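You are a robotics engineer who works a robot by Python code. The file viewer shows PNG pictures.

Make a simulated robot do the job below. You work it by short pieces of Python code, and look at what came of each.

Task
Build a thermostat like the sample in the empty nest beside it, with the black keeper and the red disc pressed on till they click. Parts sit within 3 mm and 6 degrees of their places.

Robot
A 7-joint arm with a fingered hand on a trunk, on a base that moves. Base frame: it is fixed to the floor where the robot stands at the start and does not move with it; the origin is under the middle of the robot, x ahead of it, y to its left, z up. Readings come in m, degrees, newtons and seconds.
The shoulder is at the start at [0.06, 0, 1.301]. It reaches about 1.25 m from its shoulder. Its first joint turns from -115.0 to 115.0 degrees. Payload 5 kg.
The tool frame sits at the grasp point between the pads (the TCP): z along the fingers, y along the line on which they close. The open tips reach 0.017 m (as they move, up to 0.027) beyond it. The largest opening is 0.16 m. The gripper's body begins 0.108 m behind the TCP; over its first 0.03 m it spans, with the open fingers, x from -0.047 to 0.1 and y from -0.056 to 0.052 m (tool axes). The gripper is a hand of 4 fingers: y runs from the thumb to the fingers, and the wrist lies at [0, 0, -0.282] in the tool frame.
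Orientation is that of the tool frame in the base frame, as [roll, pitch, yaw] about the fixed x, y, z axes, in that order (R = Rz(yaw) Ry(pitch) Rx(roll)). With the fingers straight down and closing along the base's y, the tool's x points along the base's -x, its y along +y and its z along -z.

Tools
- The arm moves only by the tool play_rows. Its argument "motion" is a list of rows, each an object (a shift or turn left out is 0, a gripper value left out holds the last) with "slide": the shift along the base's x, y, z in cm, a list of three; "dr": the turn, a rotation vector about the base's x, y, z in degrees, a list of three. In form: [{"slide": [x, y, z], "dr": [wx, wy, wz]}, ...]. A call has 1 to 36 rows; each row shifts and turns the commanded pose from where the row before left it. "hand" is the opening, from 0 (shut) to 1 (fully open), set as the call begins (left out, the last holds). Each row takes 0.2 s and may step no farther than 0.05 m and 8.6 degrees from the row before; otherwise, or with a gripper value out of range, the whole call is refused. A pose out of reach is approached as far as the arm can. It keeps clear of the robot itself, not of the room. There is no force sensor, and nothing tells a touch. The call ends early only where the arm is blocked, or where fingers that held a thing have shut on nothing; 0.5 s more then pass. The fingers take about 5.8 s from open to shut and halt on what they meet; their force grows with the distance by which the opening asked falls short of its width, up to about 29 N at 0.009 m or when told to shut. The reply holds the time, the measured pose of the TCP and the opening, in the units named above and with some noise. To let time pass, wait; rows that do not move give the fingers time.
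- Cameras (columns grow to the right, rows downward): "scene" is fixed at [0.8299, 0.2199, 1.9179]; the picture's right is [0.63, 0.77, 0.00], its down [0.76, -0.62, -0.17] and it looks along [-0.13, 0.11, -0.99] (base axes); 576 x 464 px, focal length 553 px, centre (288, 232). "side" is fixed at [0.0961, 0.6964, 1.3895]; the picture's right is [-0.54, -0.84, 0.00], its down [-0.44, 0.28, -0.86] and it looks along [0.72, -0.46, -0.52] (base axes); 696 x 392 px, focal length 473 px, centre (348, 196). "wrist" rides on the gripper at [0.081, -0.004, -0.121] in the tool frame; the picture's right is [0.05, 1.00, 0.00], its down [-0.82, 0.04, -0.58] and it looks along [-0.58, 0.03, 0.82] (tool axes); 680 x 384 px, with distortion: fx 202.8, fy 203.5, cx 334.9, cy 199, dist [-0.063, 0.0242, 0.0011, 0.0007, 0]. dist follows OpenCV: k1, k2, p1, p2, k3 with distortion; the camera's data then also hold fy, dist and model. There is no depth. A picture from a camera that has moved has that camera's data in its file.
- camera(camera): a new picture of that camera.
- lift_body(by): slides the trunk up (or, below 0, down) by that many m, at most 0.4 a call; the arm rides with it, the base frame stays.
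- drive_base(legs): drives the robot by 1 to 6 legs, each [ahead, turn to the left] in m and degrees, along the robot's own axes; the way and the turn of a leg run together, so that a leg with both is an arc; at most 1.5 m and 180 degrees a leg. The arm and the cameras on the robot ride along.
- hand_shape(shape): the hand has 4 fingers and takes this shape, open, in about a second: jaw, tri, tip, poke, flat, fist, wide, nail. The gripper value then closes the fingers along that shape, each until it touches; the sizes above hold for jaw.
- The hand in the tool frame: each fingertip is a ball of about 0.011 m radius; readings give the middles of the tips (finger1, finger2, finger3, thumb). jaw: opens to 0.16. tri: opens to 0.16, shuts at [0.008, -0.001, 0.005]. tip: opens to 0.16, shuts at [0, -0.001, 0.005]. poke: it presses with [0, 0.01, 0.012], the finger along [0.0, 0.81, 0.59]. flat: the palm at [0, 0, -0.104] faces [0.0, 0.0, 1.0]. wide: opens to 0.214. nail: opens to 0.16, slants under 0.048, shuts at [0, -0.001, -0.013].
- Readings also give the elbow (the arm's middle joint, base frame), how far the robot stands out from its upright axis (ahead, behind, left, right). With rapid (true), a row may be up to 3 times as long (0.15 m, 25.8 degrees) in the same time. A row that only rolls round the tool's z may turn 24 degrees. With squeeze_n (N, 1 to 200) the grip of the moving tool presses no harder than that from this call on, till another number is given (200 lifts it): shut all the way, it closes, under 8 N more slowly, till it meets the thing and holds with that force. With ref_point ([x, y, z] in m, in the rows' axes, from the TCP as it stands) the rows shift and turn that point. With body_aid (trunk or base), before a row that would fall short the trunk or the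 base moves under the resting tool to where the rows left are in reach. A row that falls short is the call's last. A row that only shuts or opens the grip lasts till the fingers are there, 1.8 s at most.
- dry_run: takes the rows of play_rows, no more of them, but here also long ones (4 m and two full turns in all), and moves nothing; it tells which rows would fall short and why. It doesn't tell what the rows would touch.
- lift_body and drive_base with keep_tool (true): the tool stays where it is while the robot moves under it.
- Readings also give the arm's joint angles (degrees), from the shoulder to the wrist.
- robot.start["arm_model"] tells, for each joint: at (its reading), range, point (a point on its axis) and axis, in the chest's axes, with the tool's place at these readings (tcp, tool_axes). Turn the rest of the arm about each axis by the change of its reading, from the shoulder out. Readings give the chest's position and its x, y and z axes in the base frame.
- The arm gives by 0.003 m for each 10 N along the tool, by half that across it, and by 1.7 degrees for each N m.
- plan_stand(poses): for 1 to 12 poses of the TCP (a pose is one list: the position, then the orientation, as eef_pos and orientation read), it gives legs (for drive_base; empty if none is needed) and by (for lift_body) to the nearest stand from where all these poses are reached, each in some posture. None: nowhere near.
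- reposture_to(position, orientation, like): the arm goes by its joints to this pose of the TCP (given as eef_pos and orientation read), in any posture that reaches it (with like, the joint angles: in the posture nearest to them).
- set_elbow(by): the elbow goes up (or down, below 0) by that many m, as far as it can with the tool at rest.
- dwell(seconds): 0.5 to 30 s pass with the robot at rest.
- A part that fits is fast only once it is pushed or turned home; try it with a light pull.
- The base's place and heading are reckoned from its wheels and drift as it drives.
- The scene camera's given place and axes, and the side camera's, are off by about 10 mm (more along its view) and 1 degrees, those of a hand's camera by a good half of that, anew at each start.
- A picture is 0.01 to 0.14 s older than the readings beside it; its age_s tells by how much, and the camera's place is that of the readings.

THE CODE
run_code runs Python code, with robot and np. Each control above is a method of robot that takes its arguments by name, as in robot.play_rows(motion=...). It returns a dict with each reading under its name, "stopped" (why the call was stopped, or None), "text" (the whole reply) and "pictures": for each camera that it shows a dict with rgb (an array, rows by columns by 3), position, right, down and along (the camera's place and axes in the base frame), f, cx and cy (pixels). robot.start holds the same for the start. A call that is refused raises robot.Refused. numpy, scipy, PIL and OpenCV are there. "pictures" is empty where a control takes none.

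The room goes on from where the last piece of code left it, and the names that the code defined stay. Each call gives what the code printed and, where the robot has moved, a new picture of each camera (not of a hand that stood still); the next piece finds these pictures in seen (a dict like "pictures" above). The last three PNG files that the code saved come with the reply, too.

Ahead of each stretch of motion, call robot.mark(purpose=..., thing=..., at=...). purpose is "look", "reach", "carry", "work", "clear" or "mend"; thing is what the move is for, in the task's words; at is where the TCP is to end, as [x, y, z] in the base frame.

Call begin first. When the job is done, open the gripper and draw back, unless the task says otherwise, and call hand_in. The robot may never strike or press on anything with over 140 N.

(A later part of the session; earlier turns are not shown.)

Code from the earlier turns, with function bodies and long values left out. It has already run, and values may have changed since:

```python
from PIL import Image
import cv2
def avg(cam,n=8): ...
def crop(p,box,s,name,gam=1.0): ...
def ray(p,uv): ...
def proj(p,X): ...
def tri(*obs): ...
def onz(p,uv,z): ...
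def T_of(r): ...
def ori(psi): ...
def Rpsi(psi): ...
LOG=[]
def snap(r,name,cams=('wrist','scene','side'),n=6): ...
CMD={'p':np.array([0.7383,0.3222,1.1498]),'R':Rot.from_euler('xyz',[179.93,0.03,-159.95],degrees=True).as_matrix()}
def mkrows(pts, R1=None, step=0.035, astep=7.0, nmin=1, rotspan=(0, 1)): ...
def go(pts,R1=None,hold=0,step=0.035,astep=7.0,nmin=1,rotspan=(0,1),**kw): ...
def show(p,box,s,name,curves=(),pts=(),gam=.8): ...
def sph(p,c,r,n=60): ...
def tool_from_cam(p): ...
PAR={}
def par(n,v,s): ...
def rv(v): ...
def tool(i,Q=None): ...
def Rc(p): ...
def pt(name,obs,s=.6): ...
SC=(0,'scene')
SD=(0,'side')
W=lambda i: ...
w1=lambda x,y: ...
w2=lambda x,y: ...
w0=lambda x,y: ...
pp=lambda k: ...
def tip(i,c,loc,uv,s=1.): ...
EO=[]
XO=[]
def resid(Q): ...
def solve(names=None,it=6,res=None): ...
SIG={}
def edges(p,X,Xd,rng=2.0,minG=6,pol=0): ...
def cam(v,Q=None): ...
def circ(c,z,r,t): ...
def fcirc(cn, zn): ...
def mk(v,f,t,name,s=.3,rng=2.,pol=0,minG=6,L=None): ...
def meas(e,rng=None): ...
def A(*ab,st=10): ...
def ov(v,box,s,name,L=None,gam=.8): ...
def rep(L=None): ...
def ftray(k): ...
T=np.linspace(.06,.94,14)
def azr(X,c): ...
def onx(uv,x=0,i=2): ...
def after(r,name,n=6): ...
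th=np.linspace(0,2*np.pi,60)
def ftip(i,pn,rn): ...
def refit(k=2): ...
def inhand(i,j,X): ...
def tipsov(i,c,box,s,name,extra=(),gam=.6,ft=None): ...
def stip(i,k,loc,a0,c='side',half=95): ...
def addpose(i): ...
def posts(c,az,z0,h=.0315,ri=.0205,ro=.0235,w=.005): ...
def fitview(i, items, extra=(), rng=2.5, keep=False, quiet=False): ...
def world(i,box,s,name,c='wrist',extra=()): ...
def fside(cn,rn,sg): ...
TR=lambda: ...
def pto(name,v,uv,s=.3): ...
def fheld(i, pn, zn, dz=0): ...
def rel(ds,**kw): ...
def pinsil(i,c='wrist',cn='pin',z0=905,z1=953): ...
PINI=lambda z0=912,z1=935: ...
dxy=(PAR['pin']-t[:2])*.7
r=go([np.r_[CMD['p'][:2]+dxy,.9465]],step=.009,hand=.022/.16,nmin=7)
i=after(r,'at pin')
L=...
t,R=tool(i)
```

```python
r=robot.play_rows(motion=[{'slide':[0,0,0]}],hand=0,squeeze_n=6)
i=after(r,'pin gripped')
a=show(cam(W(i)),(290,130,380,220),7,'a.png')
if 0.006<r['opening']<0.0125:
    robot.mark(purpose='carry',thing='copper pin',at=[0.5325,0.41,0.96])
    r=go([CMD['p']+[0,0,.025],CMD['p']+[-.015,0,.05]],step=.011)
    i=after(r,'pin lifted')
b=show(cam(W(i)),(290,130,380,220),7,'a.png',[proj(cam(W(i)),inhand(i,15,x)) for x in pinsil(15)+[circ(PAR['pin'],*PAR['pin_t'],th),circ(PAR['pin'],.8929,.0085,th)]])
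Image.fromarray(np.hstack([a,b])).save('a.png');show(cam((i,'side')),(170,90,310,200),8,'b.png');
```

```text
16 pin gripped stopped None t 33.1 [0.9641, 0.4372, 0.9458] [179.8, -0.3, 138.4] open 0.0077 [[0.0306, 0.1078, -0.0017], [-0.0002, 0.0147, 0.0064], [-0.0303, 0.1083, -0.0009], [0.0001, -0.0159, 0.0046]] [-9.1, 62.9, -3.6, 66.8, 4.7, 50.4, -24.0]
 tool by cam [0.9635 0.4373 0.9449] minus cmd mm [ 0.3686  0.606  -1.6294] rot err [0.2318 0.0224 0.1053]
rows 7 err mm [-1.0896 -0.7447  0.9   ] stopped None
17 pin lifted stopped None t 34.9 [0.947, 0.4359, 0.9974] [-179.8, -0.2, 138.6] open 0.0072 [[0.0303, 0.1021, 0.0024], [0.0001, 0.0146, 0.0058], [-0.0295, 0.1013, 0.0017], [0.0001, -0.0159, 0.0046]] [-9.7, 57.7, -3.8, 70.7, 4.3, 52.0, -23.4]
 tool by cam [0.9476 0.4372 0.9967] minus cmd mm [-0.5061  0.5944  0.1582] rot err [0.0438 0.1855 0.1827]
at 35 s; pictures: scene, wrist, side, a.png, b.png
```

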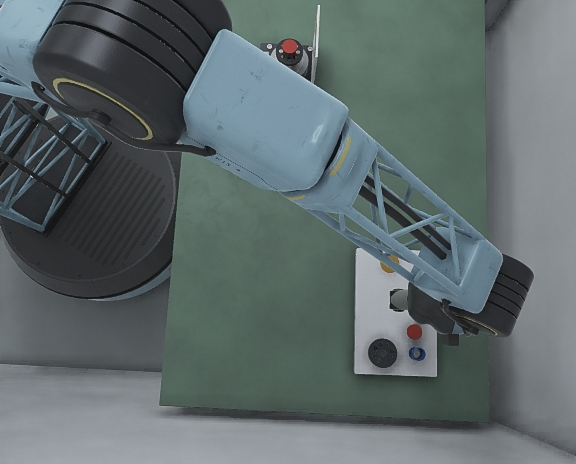

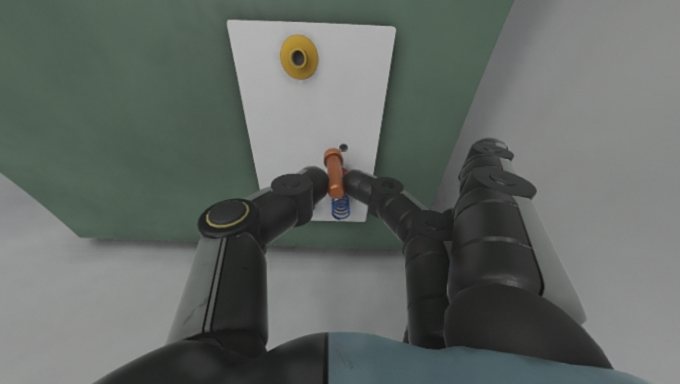

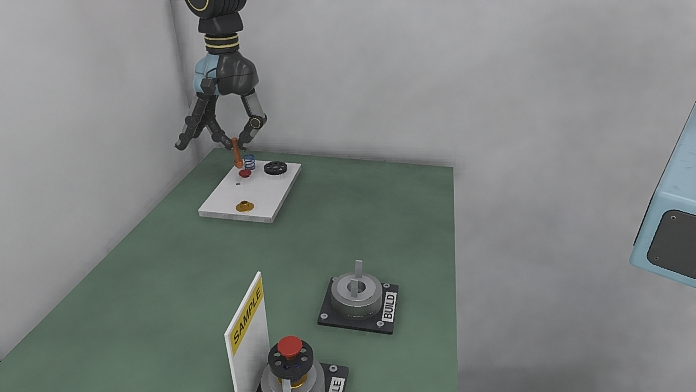

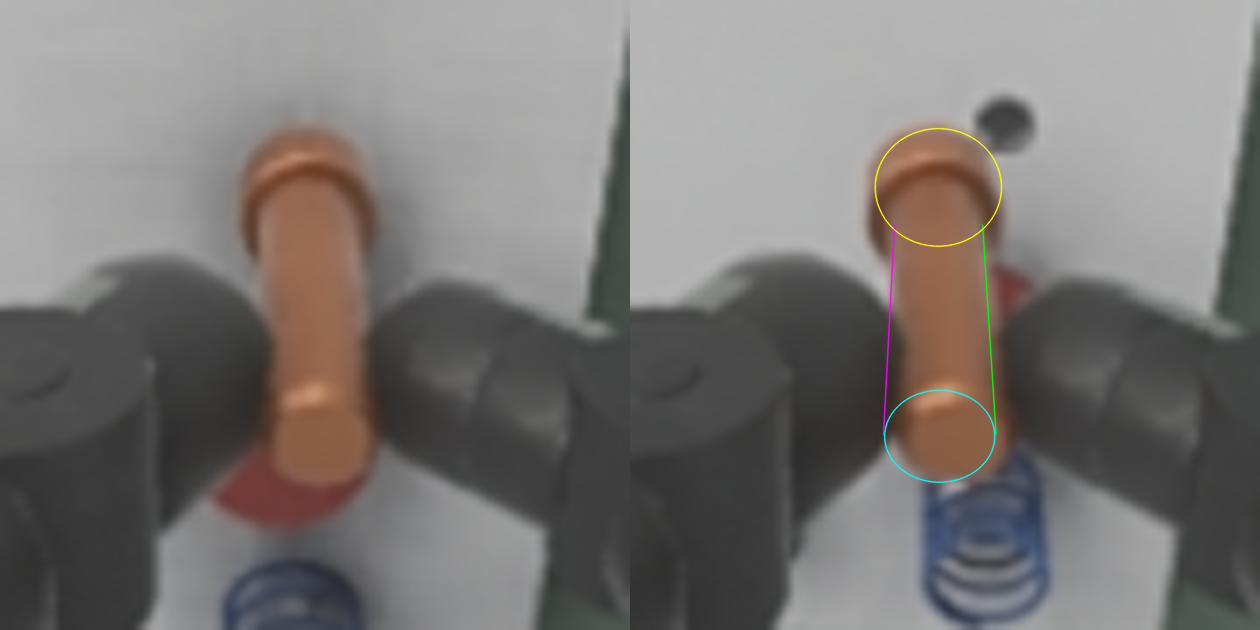

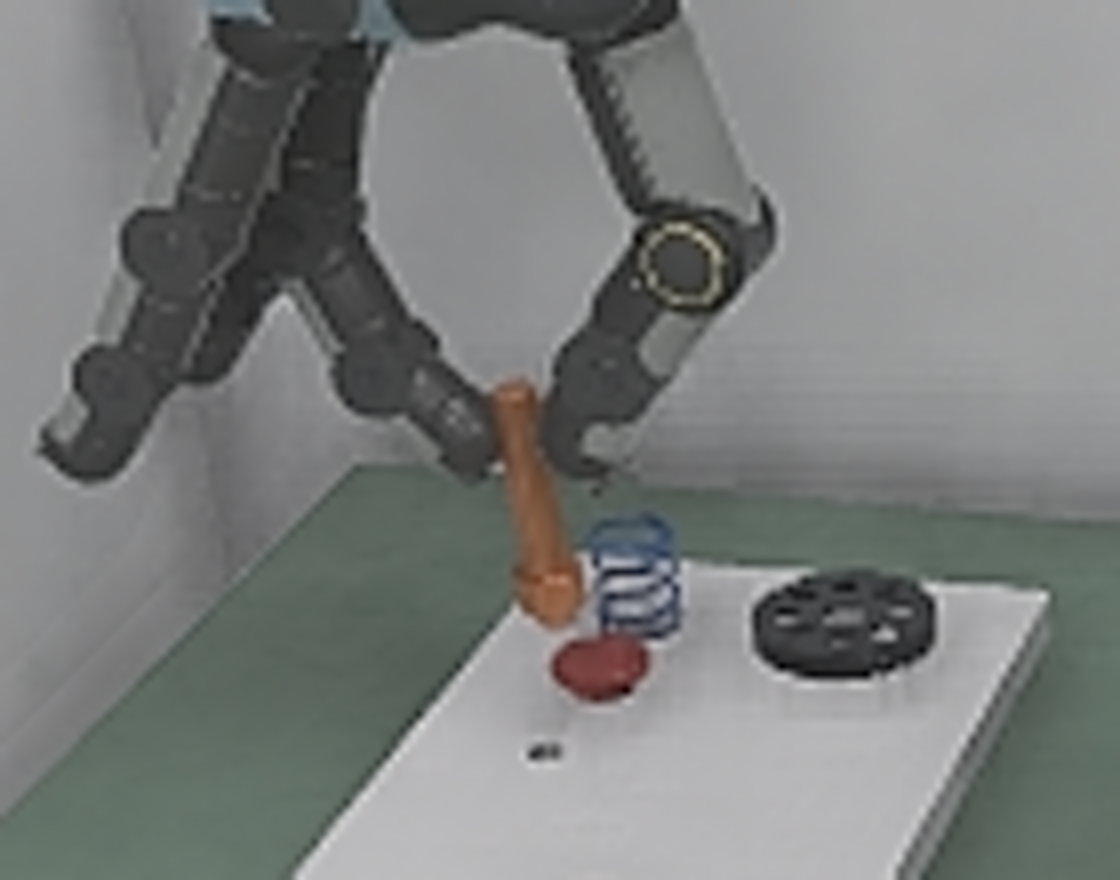

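```python
r=go([[0.85,0.43,1.025],[0.5318,0.4108,1.024]],step=.045)
i=after(r,'pin over nest')
X=[inhand(i,15,x) for x in pinsil(15)+[circ(PAR['pin'],*PAR['pin_t'],th),circ(PAR['pin'],.8929,.0085,th)]]
world(i,(280,80,400,210),8,'a.png',extra=X);
show(cam((i,'side')),(305,175,415,315),8,'b.png');show(cam((i,'scene')),(210,90,320,190),8,'c.png');
```

```text
rows 13 err mm [-0.2  0.4  1.4] stopped None
18 pin over nest stopped None t 38.0 [0.5316, 0.4112, 1.0254] [-179.9, -0.2, 138.6] open 0.0072 [[0.0303, 0.1021, 0.0024], [0.0001, 0.0146, 0.0058], [-0.0295, 0.1013, 0.0017], [0.0001, -0.0159, 0.0046]] [-31.9, 28.4, -4.0, 130.1, 5.7, 21.8, -5.4]
 tool by cam [0.5318 0.4117 1.0238] minus cmd mm [ 0.0476  0.9171 -0.2092] rot err [0.0472 0.1529 0.0647]
at 38 s; pictures: scene, wrist, side, a.png, b.png, c.png
```

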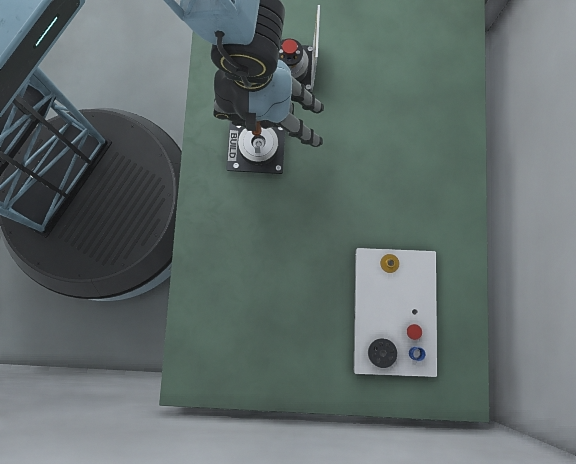

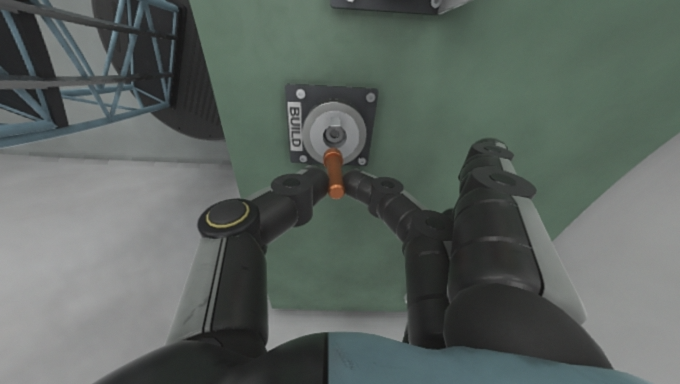

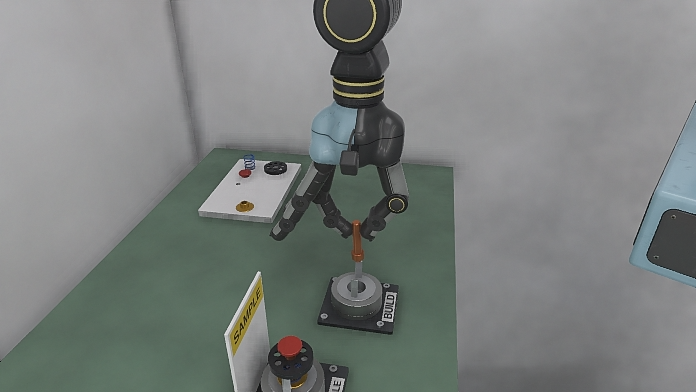

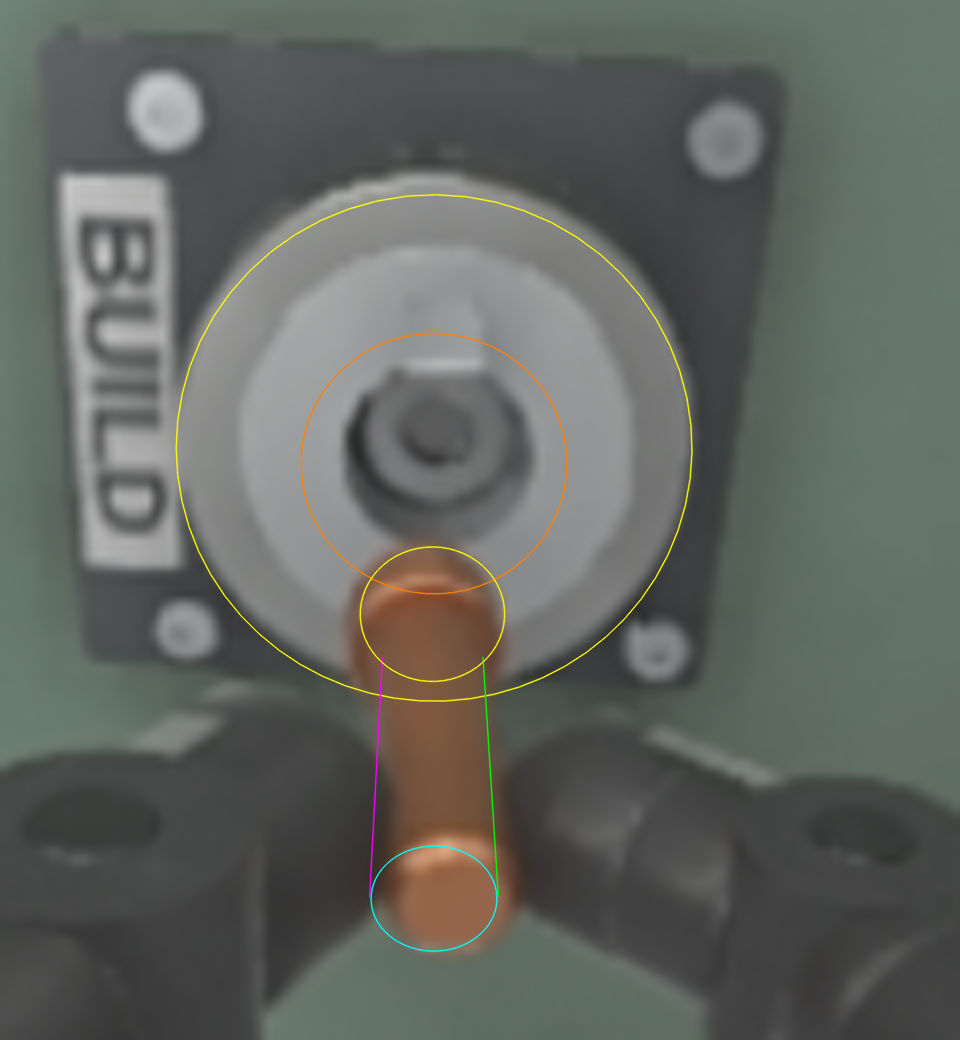

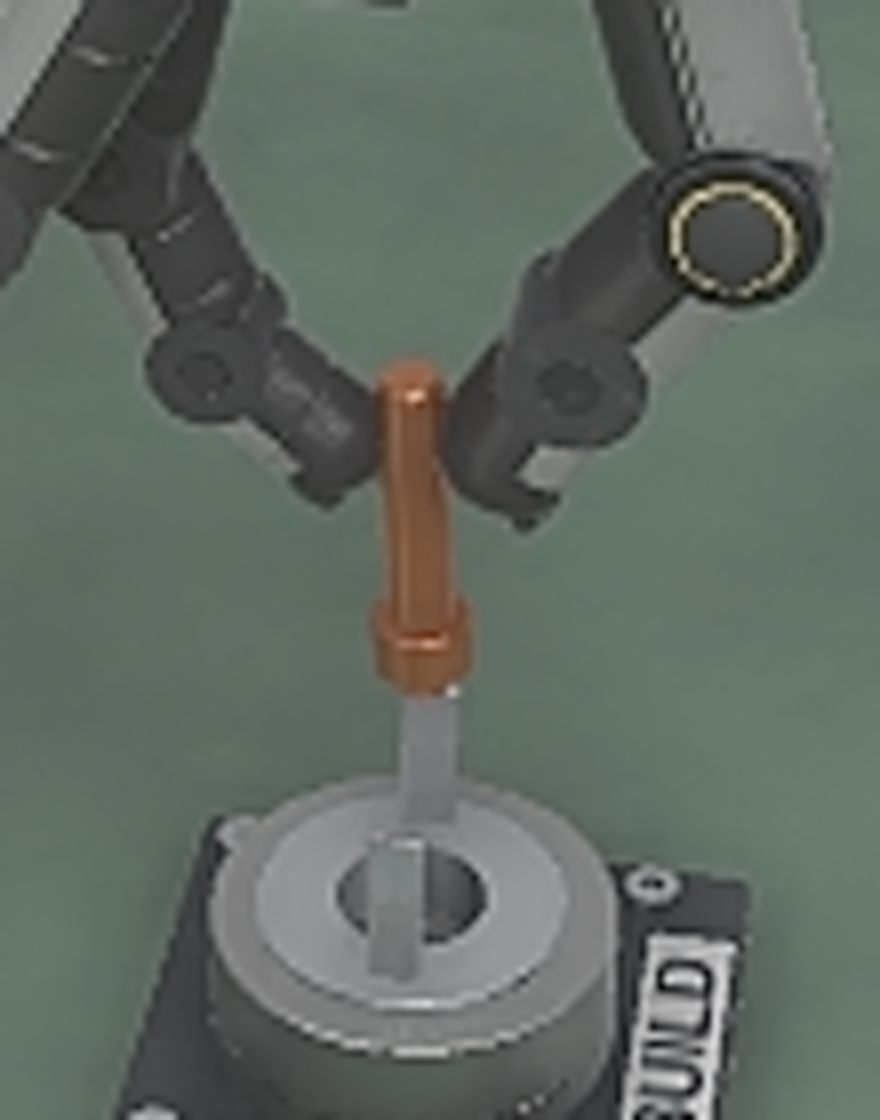

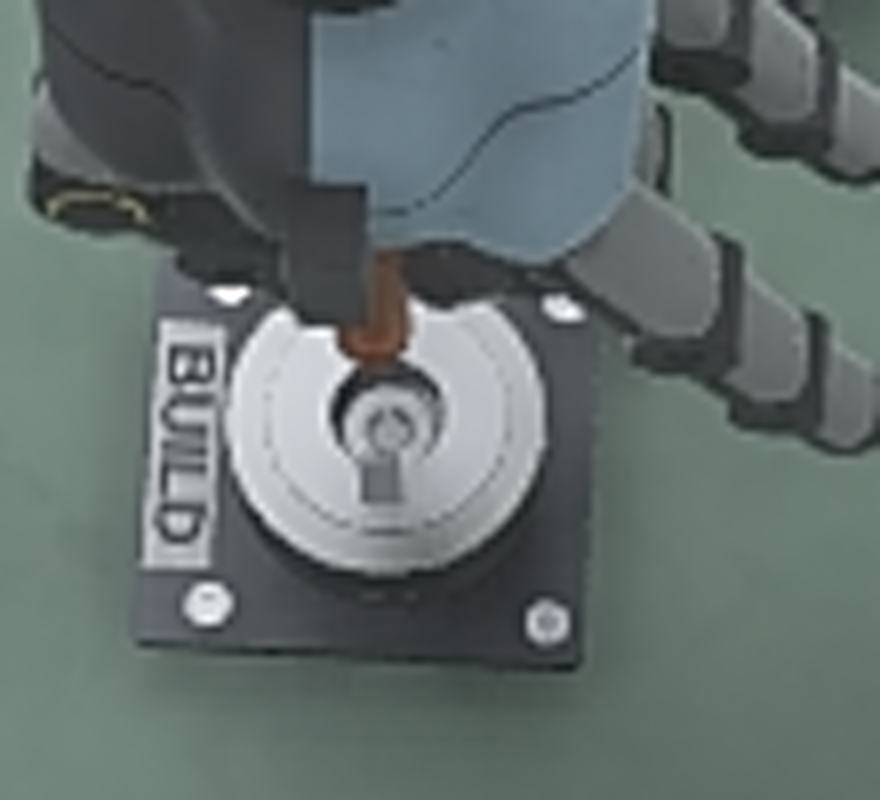

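```python
def addpose(i): par('w%d'%i,[0]*6,[.0012]*3+[.1]*3)
addpose(18);v=W(18)
for n,(x,y) in [('s_TL',(166,110)),('s_TR',(725,139)),('s_BL',(186,631)),('s_BR',(657,649))]: pto(n,v,(280+x/8,80+y/8))
par('pin_b',[.8929,.0085],[.0005,1])
for vv in [W(3),W(7),W(14),W(15),SD,SC]: mk(vv,fcirc('pin','pin_b'),A(100,260,st=20),'pin_b',s=.4)
solve(it=3)
mk(v,fcirc('nest','nest_o'),A(25,335),'nest_o',rng=2.5);mk(v,fcirc('bh','bh_i'),A(-145,-25,25,145),'bh_i',rng=2.5);mk(v,fcirc('bh','bh_o'),A(-90,-30,30,90),'bh_o',minG=4,s=.4)
mk((18,'scene'),fcirc('bh','bh_i'),A(-140,-40,40,140,st=14),'bh_i',s=.4)
def fhside(i,pn,rn,sg):
    def f(Q,p,t):
        tt,R=tool(i,Q);h=Q[pn];ax=(R@rv([h[3],h[4],0]))[:,2];c=tt+R@h[:3]
        d=c-p['position'];d=d-ax*(d@ax);D=np.linalg.norm(d);d/=D;n=np.cross(ax,d);r=Q[rn][-1] if isinstance(rn,str) else rn
        return c-d*r*r/D+sg*n*r*np.sqrt(1-(r/D)**2)+np.outer(t/1000,ax)
    return f
t,R=tool(15);par('hp',np.r_[R.T@(np.r_[PAR['pin'],PAR['pin_b'][0]]-t)+[0,-.0005,0],2,0],[.002,.002,.0005,3,3])
LP=PAR['pin_t'][0]-PAR['pin_b'][0]
par('prw',[.0061],.001);par('prs',[.0057],.001)
def HP(i,scene=False,head=True):
    o=[(fheld(i,'hp','pin_b'),A(100,260,st=16),'hp_b'),(fheld(i,'hp','pin_t',-LP),A(-70,70,st=20),'hp_t'),(fheld(i,'hp','pin_t',-LP),A(-70,70,st=20),'hp_t',(i,'side'))]
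    o+=[(fhside(i,'hp','prw',s),np.linspace(-58,-22,10),'hp_s') for s in (1,-1)]
    if head: o+=[(fheld(i,'hp','pin_b'),A(100,260,st=20),'hp_b',(i,'side'))]+[(fhside(i,'hp','prs',s),np.linspace(-35,-16,6),'hp_s',(i,'side')) for s in (1,-1)]
    if scene: o+=[(fheld(i,'hp','pin_b'),A(100,260,st=20),'hp_b',(i,'scene'))]
    return o
for it in HP(18,True): mk(it[3] if len(it)>3 else v,it[0],it[1],it[2],s=.5)
stip(18,0,[.03,.1017,.002],125,half=80)
refit()
rep([e for e in EO if e['v'][0]==18])
for n in ['mount','side','w11','w18','nest','nest_o','bh','bh_i','pin_b','hp','prw','prs']: print(n,PAR[n],SIG[n])
def heldstate(i,pn,dz=0):
    t,R=tool(i);h=PAR[pn];ax=(R@rv([h[3],h[4],0]))[:,2];c=t+R@h[:3]+ax*dz
    print('held',c,'minus bh mm',(c[:2]-PAR['bh'])*1000,'axis down',ax,'tilt',np.degrees(np.arccos(-ax[2])),'tool-cmd',(t-CMD['p'])*1000);return c,ax
c,ax=heldstate(18,'hp')
ov(v,(280,80,400,210),8,'a.png');ov((18,'side'),(325,205,395,315),8,'b.png');ov((18,'scene'),(230,110,290,170),12,'c.png');
```

```text
rms 0.6935842010463593
(18, 'wrist') nest_o 29 / 32 med 0.02 rms 0.26
(18, 'wrist') bh_i 26 / 26 med 0.00 rms 0.13
(18, 'wrist') bh_o 14 / 14 med -0.11 rms 0.35
(18, 'scene') bh_i 16 / 16 med -0.02 rms 0.13
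(18, 'wrist') hp_b 11 / 11 med -0.06 rms 0.24
(18, 'wrist') hp_t 7 / 8 med -0.07 rms 0.42
(18, 'side') hp_t 8 / 8 med 0.03 rms 0.28
(18, 'wrist') hp_s 5 / 10 med 0.03 rms 0.74
(18, 'wrist') hp_s 9 / 10 med 0.04 rms 0.56
(18, 'side') hp_b 9 / 9 med -0.00 rms 0.33
(18, 'side') hp_s 6 / 6 med 0.04 rms 0.10
(18, 'side') hp_s 6 / 6 med 0.12 rms 0.66
(18, 'scene') hp_b 7 / 9 med -0.07 rms 0.53
(18, 'side') tp18_0 10 / 11 med -0.01 rms 0.59
mount [-0.0015 -0.0002 -0.0034 -0.1641 -0.6664  0.5391] [0.0002 0.0003 0.0003 0.0454 0.0524 0.0777]
side [-0.0096  0.0045  0.0026 -0.2535 -0.1907  1.0796] [0.0012 0.0011 0.0009 0.0531 0.0537 0.0726]
w11 [-0.0001 -0.0015  0.0005 -0.045  -0.0193 -0.0807] [0.0005 0.0005 0.0004 0.0605 0.0737 0.0531]
w18 [ 0.0015 -0.0012  0.0006 -0.0398 -0.0333  0.004 ] [0.0005 0.0005 0.0004 0.0804 0.0879 0.0915]
nest [0.5322 0.41  ] [0.0005 0.0005]
nest_o [0.914  0.0378] [0.0004 0.0001]
bh [0.5325 0.4105] [0.0005 0.0005]
bh_i [0.9167 0.0138] [0.0005 0.    ]
pin_b [0.8928 0.0085] [0.0004 0.0001]
hp [ 0.0007 -0.0022  0.0525  2.4229  0.0137] [0.0003 0.0002 0.0004 0.2649 0.4149]
prw [0.0057] [0.0001]
prs [0.0051] [0.0002]
held [0.5312 0.4094 0.9719] minus bh mm [-1.3276 -1.1331] axis down [-0.0303 -0.0314 -0.999 ] tilt 2.4990230487344696 tool-cmd [ 1.5307 -0.2349  0.3826]
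at 38 s; pictures: a.png, b.png, c.png
```

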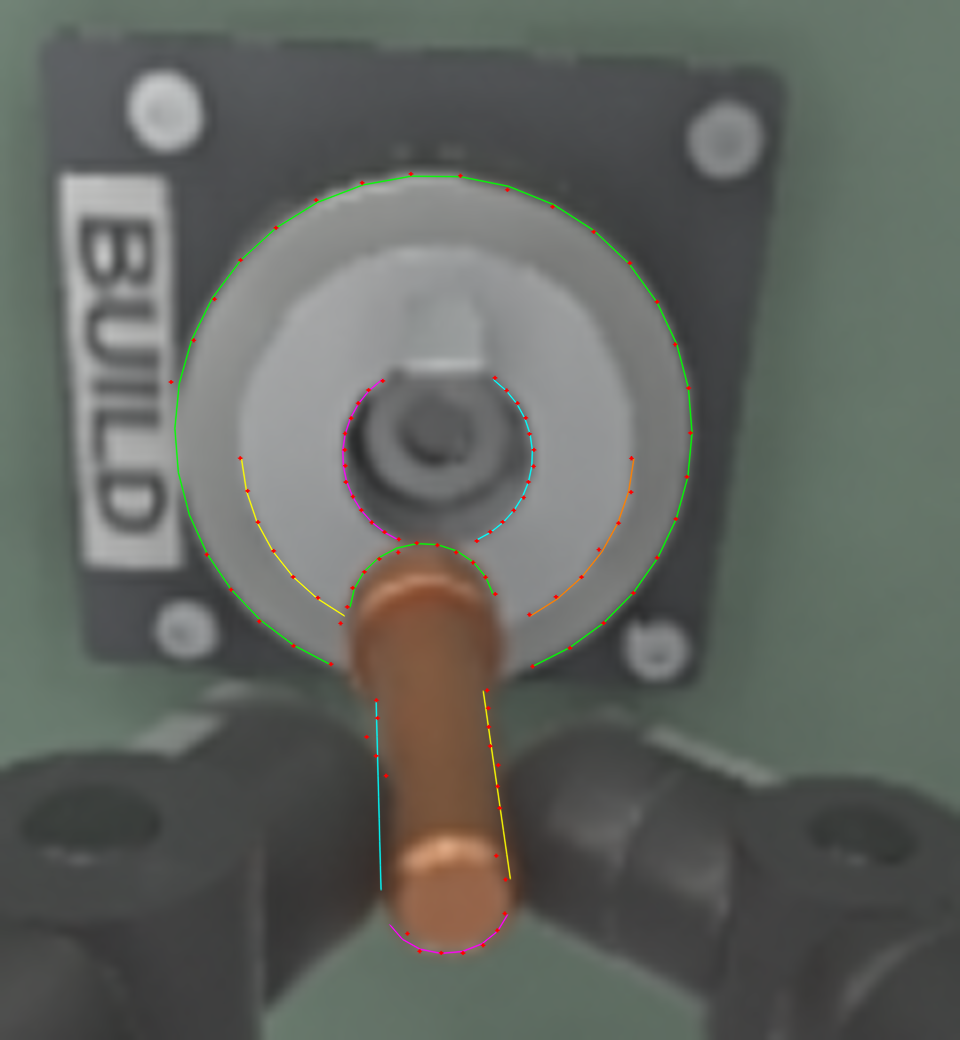

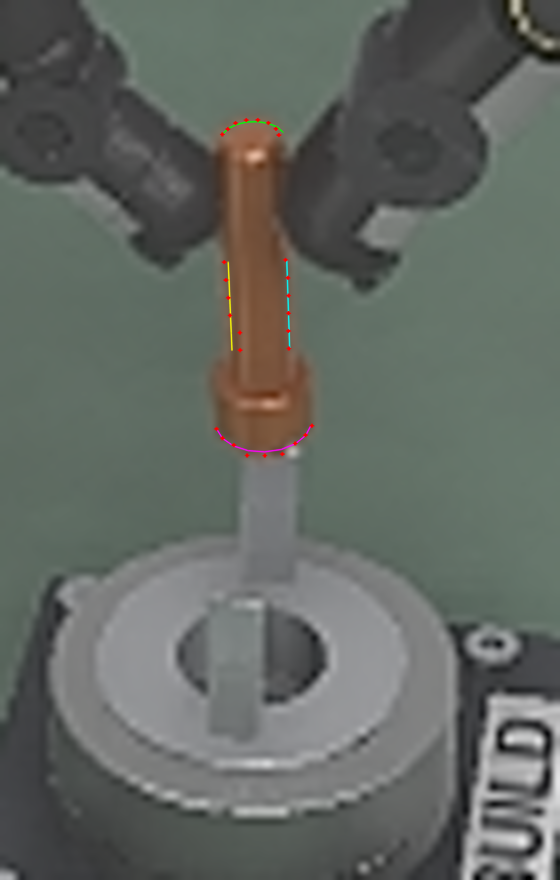

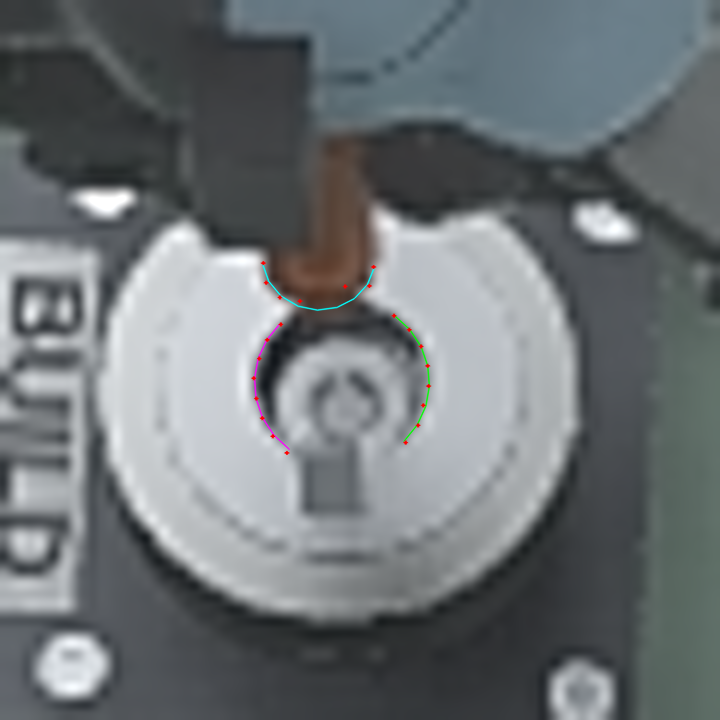

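```python
def aim(i,pn,target,dz=0,level=True,yaw=0):
    # commanded pose that puts the held point on target with its axis vertical
    t,R=tool(i);h=PAR[pn];ax=(R@rv([h[3],h[4],0]))[:,2];c=t+R@h[:3]+ax*dz
    w=np.cross(ax,[0,0,-1.]);D=rv([0,0,yaw])@(rv(np.degrees(w)) if level else np.eye(3))
    tn=np.array(target)-D@(c-t)
    return CMD['p']+(tn-t),D@CMD['R']
p1,R1=aim(18,'hp',np.r_[PAR['bh'],.922])
r=go([p1],R1,step=.014)
i=after(r,'pin at mouth')
NEST=lambda a=30,b=330:[(fcirc('nest','nest_o'),A(a,b),'nest_o')]
L=fitview(i,NEST(60,300)+[(fcirc('bh','bh_i'),A(-135,-55,55,135),'bh_i')]+HP(i,head=False),rng=3)
c,ax=heldstate(i,'hp')
ov(W(i),(280,90,400,220),8,'a.png',L);ov((i,'side'),(320,225,400,325),9,'b.png',L);
```

```text
rows 5 err mm [-1.2355 -1.1851 -0.5883] stopped None
19 pin at mouth stopped None t 39.7 [0.5303, 0.4091, 0.9736] [177.7, -0.1, 138.5] open 0.0072 [[0.0303, 0.1021, 0.0024], [0.0001, 0.0146, 0.0058], [-0.0295, 0.1013, 0.0017], [0.0001, -0.0159, 0.0046]] [-30.6, 33.9, -2.4, 131.7, 6.5, 12.2, -6.1]
 tool by cam [0.5305 0.4108 0.9733] minus cmd mm [-1.004   0.5258 -0.8958] rot err [-0.1191  0.108   0.119 ]
(19, 'wrist') nest_o 22 / 25 med 0.03 rms 0.27
(19, 'wrist') bh_i 17 / 18 med -0.06 rms 0.19
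(19, 'wrist') hp_b 7 / 11 med 0.05 rms 0.40
(19, 'wrist') hp_t 7 / 8 med -0.08 rms 0.42
(19, 'side') hp_t 8 / 8 med 0.00 rms 0.22
(19, 'wrist') hp_s 2 / 10 med 0.19 rms 0.33
(19, 'wrist') hp_s 8 / 10 med 0.09 rms 0.45
w [ 0.0009 -0.0011  0.0008 -0.0214  0.0053 -0.0006] tool [0.5315 0.4097 0.974 ] minus cmd [-0.0771 -0.5503 -0.1431]
held [0.5309 0.4101 0.9215] minus bh mm [-1.6043 -0.4496] axis down [ 0.0001 -0.0026 -1.    ] tilt 0.14635412166876274 tool-cmd [-0.0771 -0.5503 -0.1431]
at 40 s; pictures: scene, wrist, side, a.png, b.png
```

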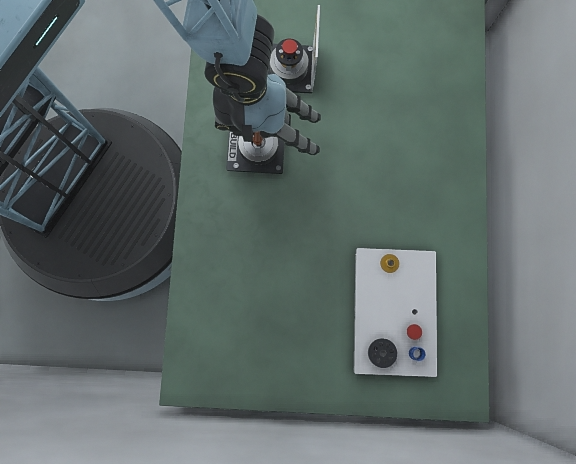

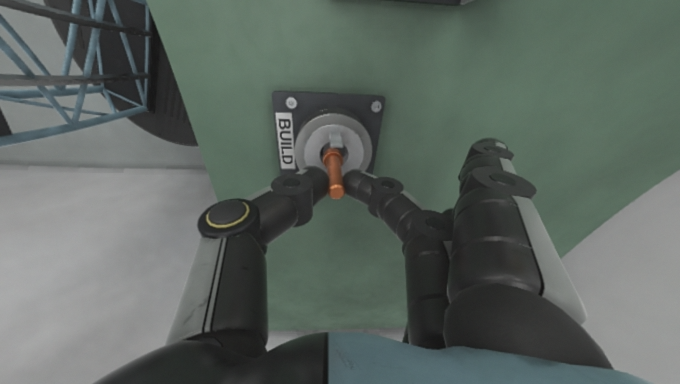

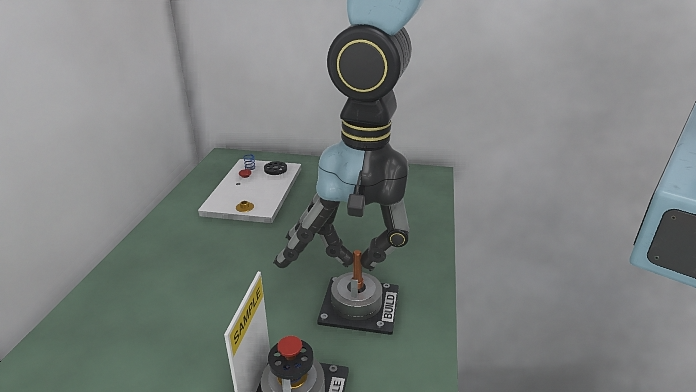

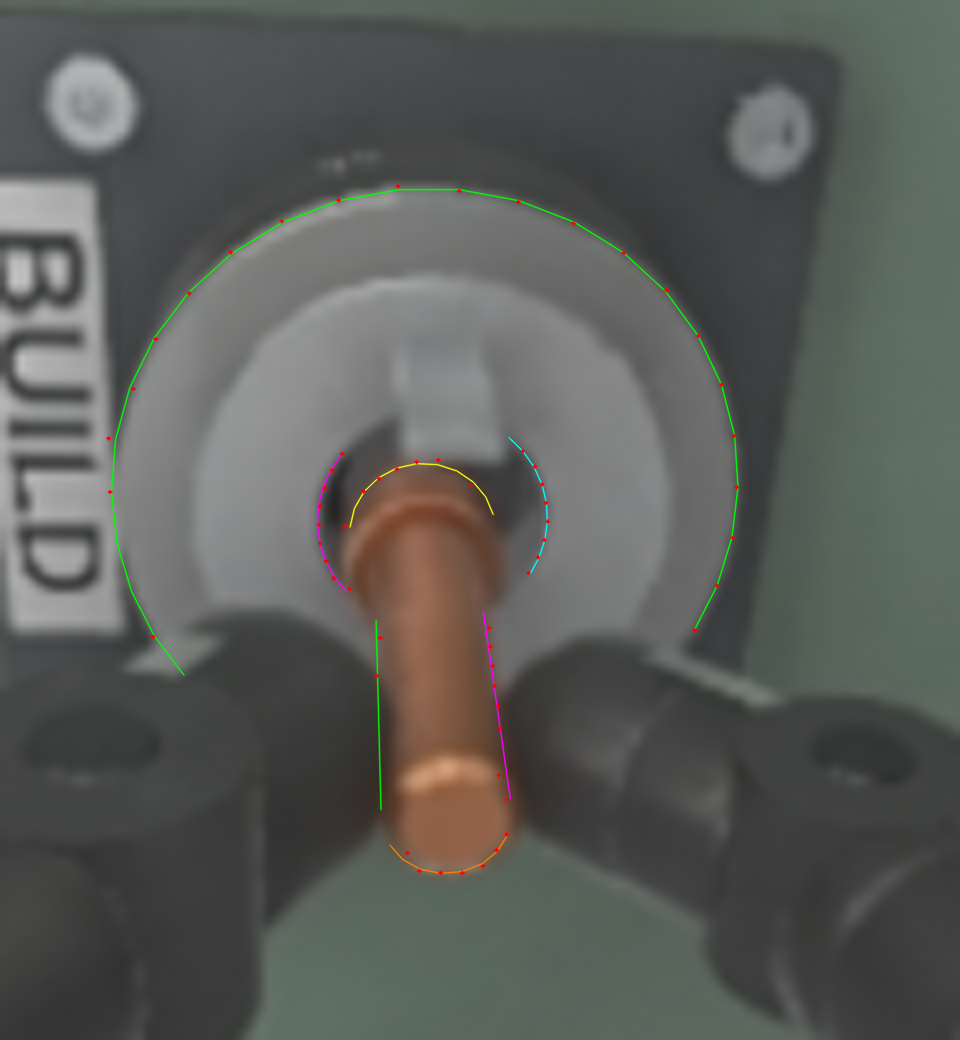

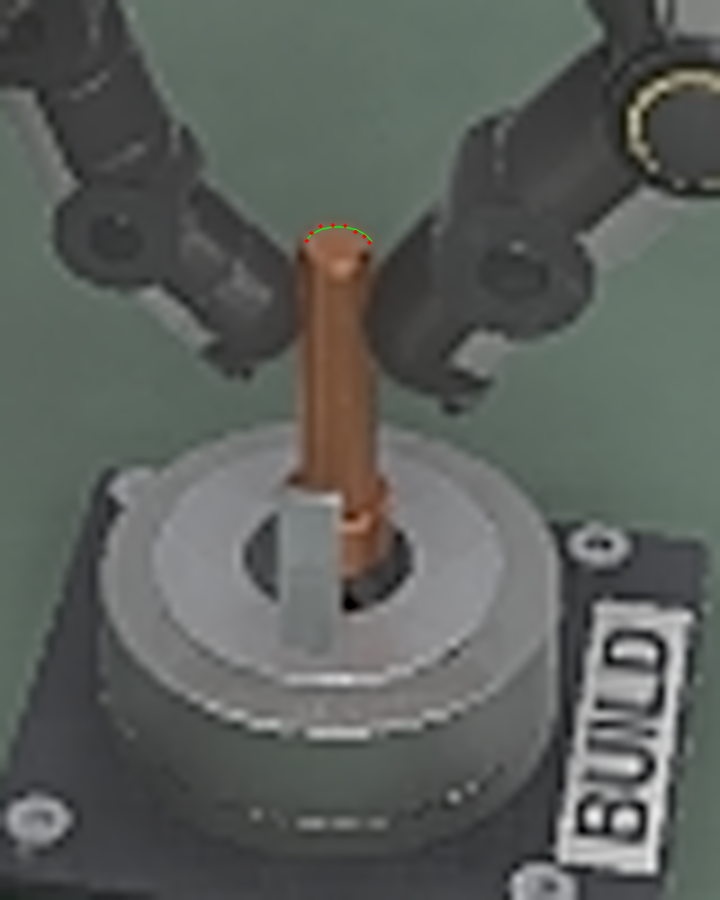

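```python
par('bh_f',[.9055,.0108],1);L=[]
mk(W(18),fcirc('bh','bh_f'),A(-120,120,st=15),'floor',L=L);mk((18,'scene'),fcirc('bh','bh_f'),A(-90,90,st=15),'floor',L=L)
def fitonly(L,names):
    def res(Q):
        cs={v:cam(v,Q) for v in set(e['v'] for e in L)}
        return np.concatenate([((proj(cs[e['v']],e['f'](Q,cs[e['v']],e['t']))-e['uv'])*e['n']).sum(1)/e['s'] for e in L if len(e['t'])])
    for k in range(3):
        solve(names,3,res)
        for e in L: meas(e,1.25)
    solve(names,3,res);rep(L)
    for n in names: print(n,PAR[n],SIG[n])
fitonly(L,['bh_f'])
r=rel([[1.0,.3,-3],[.5,.1,-3]])
i=after(r,'pin over hole')
L=fitview(i,NEST(65,295)+[(fcirc('bh','bh_i'),A(-135,-55,55,135),'bh_i')]+HP(i,head=False)[1:],rng=3,quiet=True)
c,ax=heldstate(i,'hp')
ov(W(i),(280,90,400,220),6,'a.png',L);
```

```text
(18, 'wrist') floor 14 / 17 med -0.11 rms 0.51
(18, 'scene') floor 12 / 13 med 0.26 rms 0.57
bh_f [0.9006 0.0119] [0.0006 0.0002]
err mm [ 0.6645 -1.1851 -0.1883] stopped None
20 pin over hole stopped None t 40.3 [0.5337, 0.4095, 0.968] [177.8, -0.1, 138.5] open 0.0072 [[0.0303, 0.1021, 0.0024], [0.0001, 0.0146, 0.0058], [-0.0295, 0.1013, 0.0017], [0.0001, -0.0159, 0.0046]] [-30.2, 34.7, -2.2, 131.3, 6.5, 11.8, -6.3]
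 tool by cam [0.5319 0.4115 0.9671] minus cmd mm [-1.1033  0.8499 -1.06  ] rot err [-0.0992  0.1493  0.1039]
w [ 0.0022 -0.0019  0.0013 -0.0201 -0.008   0.0007] tool [0.5341 0.4096 0.9685] minus cmd [ 1.0975 -1.0574  0.2801]
held [0.5336 0.41   0.9159] minus bh mm [ 1.0446 -0.5372] axis down [-0.0004 -0.0022 -1.    ] tilt 0.12754927497469604 tool-cmd [ 1.0975 -1.0574  0.2801]
at 40 s; pictures: scene, wrist, side, a.png
```

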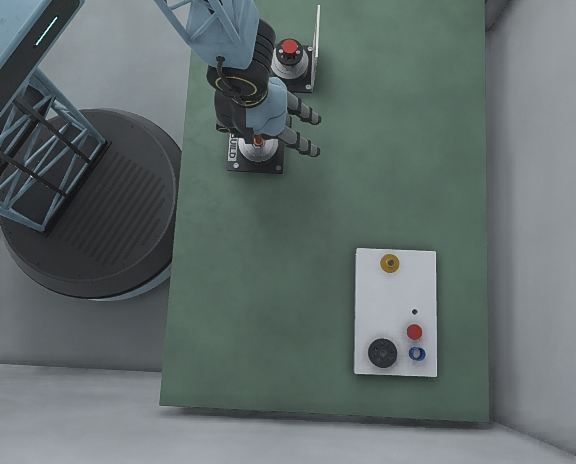

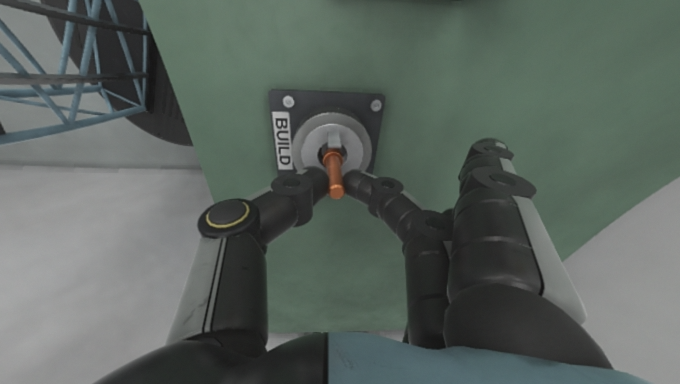

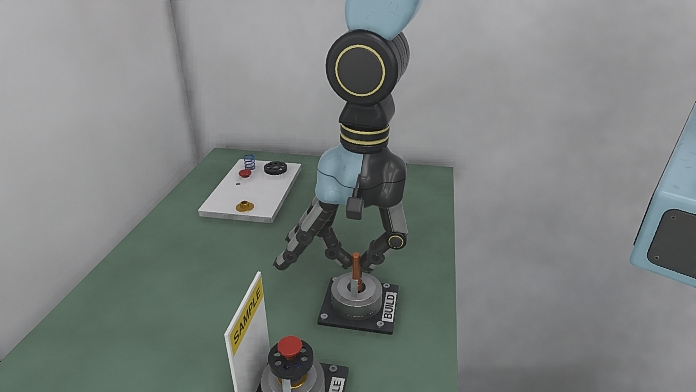

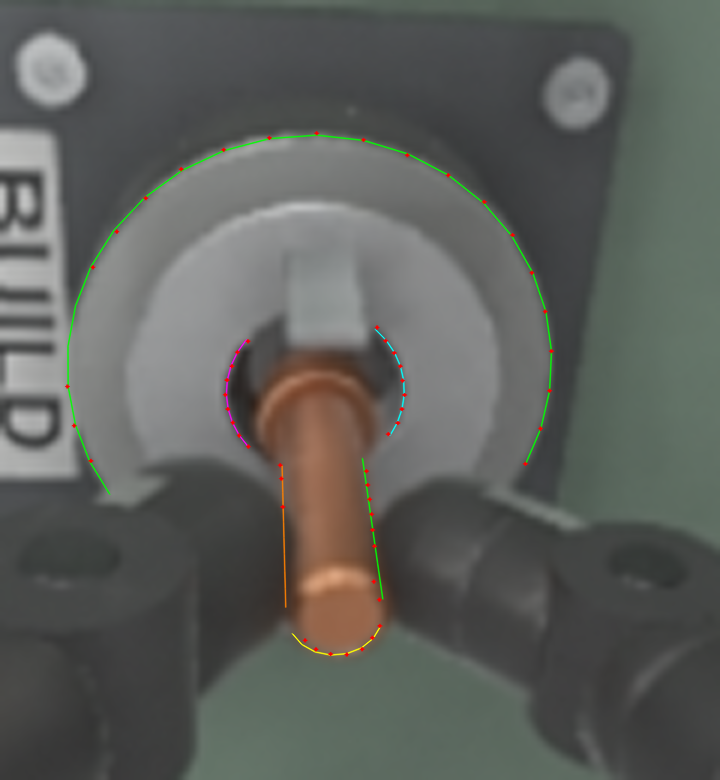

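```python
def pincheck(i):
    h0=PAR['hp'].copy()
    L=fitview(i,NEST(70,290)+[(fcirc('bh','bh_i'),A(-135,-65,65,135),'bh_i')]+HP(i,head=False)[1:],rng=3,quiet=True)
    rep([e for e in L if e['name']=='hp_t'])
    heldstate(i,'hp')
    p=cam(W(i));X=[fheld(i,'hp','pin_b',-.0105)(PAR,p,A(90,270))]
    a=ov(W(i),(290,110,390,210),7,'a.png',L);b=show(cam(W(20)),(290,110,390,210),7,'a.png');Image.fromarray(np.hstack([b,a])).save('a.png')
    ov((i,'side'),(320,225,400,325),9,'b.png',L)
r=rel([[-.7,.3,-2],[0,0,-3],[0,0,-3],[0,0,-2]])
i=after(r,'pin entering');pincheck(i)
```

```text
err mm [-0.6355 -0.7851  0.4117] stopped None
21 pin entering stopped None t 41.5 [0.5317, 0.4102, 0.9586] [177.7, -0.1, 138.5] open 0.0074 [[0.0303, 0.1021, 0.0024], [0.0001, 0.0146, 0.0058], [-0.0295, 0.1013, 0.0017], [0.0001, -0.0159, 0.0046]] [-30.0, 35.9, -1.9, 131.3, 6.5, 10.6, -6.3]
 tool by cam [0.5326 0.4106 0.9585] minus cmd mm [ 0.233  -0.3444  0.2815] rot err [-0.2004  0.1859  0.1194]
w [ 0.001  -0.0009  0.0004  0.0012 -0.0138  0.0003] tool [0.5335 0.4097 0.9589] minus cmd [ 1.1922 -1.258   0.6737]
(21, 'wrist') hp_t 8 / 8 med -0.12 rms 0.50
(21, 'side') hp_t 8 / 8 med -0.09 rms 0.29
held [0.5329 0.41   0.9063] minus bh mm [ 0.4111 -0.5112] axis down [-0.001  -0.0036 -1.    ] tilt 0.21237538399044548 tool-cmd [ 1.1922 -1.258   0.6737]
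at 42 s; pictures: scene, wrist, side, a.png, b.png
```

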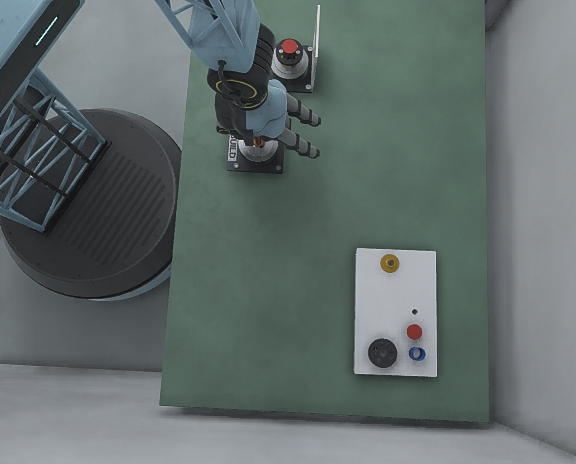

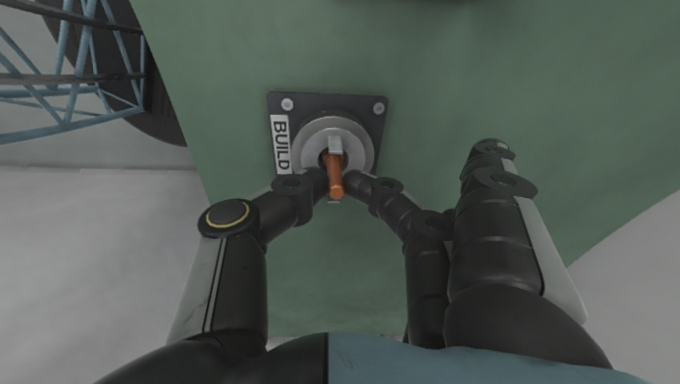

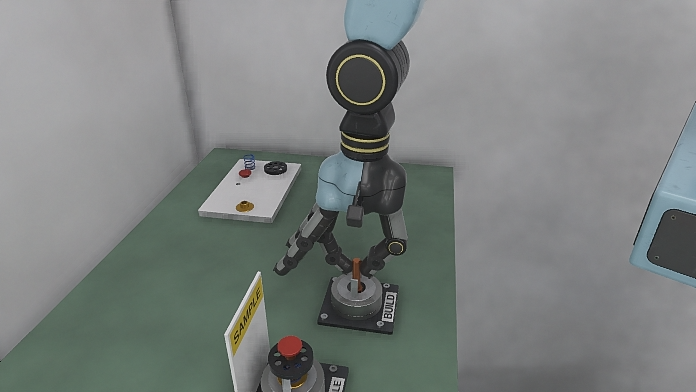

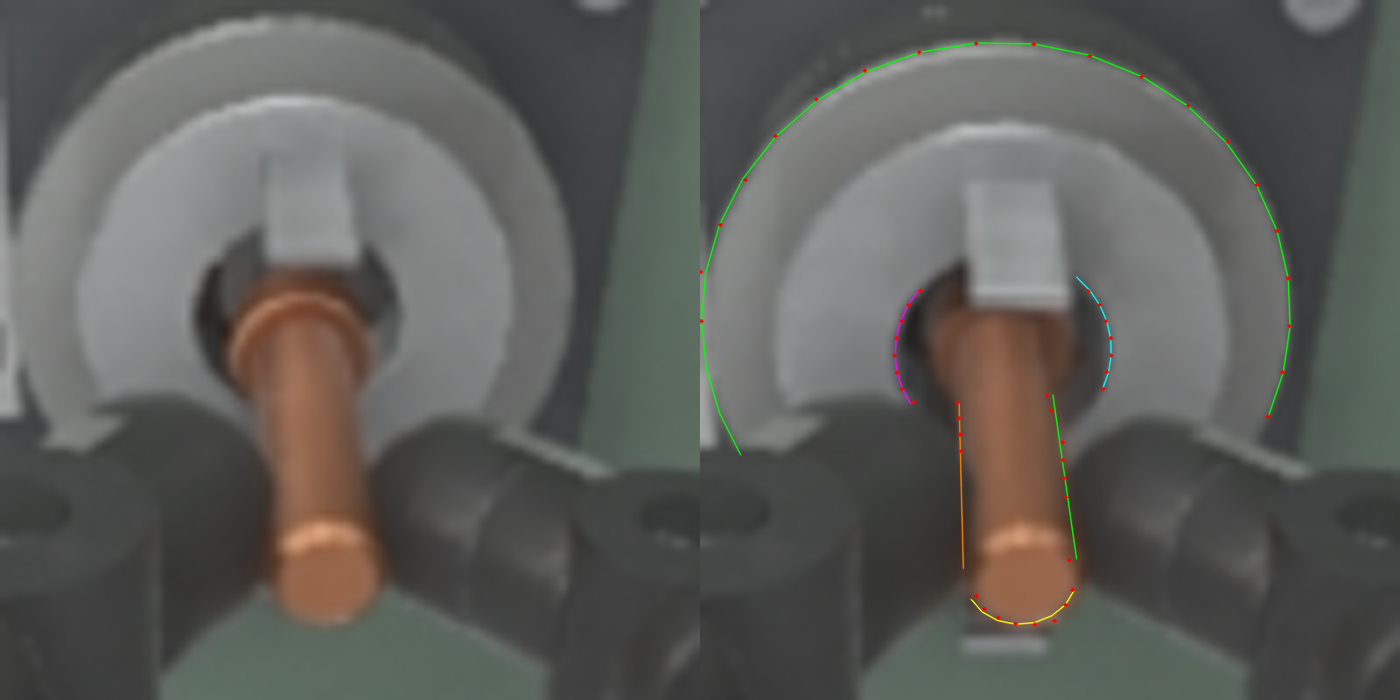

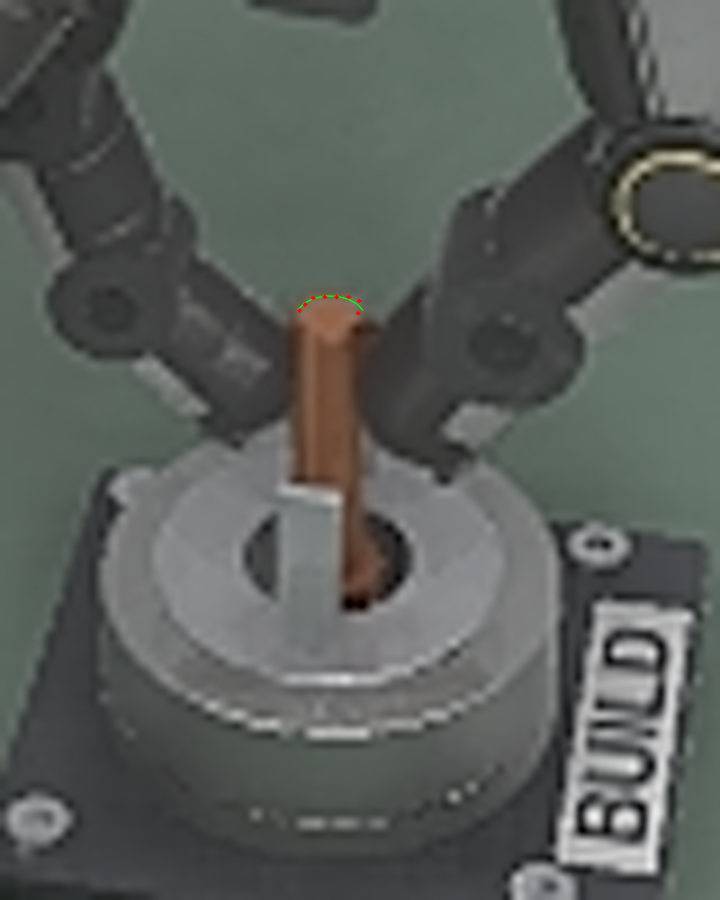

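```python
r=rel([[-.1,.1,-1.5]])
i=after(r,'pin down');pincheck(i)
def shift(i,j,box,c='wrist'):
    a=cv2.cvtColor(LOG[i][c]['f32'],cv2.COLOR_RGB2GRAY);b=cv2.cvtColor(LOG[j][c]['f32'],cv2.COLOR_RGB2GRAY)
    Wm=np.array([[1,0,box[0]],[0,1,box[1]]],np.float32)
    cc,Wm=cv2.findTransformECC(a[box[1]:box[3],box[0]:box[2]].copy(),b,Wm,cv2.MOTION_TRANSLATION,(3,100,1e-6),None,1)
    return Wm[:,2]-box[:2],round(cc,3)
print(shift(20,21,(328,182,346,199)),shift(20,i,(328,182,346,199)))
```

```text
err mm [-0.6355 -0.6851  1.4117] stopped None
22 pin down stopped None t 42.1 [0.5316, 0.4104, 0.9581] [177.7, -0.1, 138.5] open 0.0075 [[0.0303, 0.1021, 0.0024], [0.0006, 0.014, 0.006], [-0.0295, 0.1013, 0.0017], [0.0001, -0.0159, 0.0046]] [-30.0, 36.0, -1.9, 131.2, 6.6, 10.6, -6.3]
 tool by cam [0.5325 0.4109 0.958 ] minus cmd mm [ 0.2367 -0.2129  1.2711] rot err [-0.1871  0.1854  0.1226]
w [ 0.0009 -0.0009  0.0006 -0.0156 -0.0055  0.0003] tool [0.5333 0.4099 0.9585] minus cmd [ 1.1052 -1.1512  1.8428]
(22, 'wrist') hp_t 8 / 8 med 0.13 rms 0.53
(22, 'side') hp_t 8 / 8 med -0.11 rms 0.32
held [0.5328 0.4102 0.906 ] minus bh mm [ 0.217  -0.3076] axis down [-0.0011 -0.0036 -1.    ] tilt 0.217870885970244 tool-cmd [ 1.1052 -1.1512  1.8428]
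(array([0.0132, 0.399 ]), 0.973) (array([-0.2268,  0.5506]), 0.975)
at 42 s; pictures: scene, wrist, side, a.png, b.png
```

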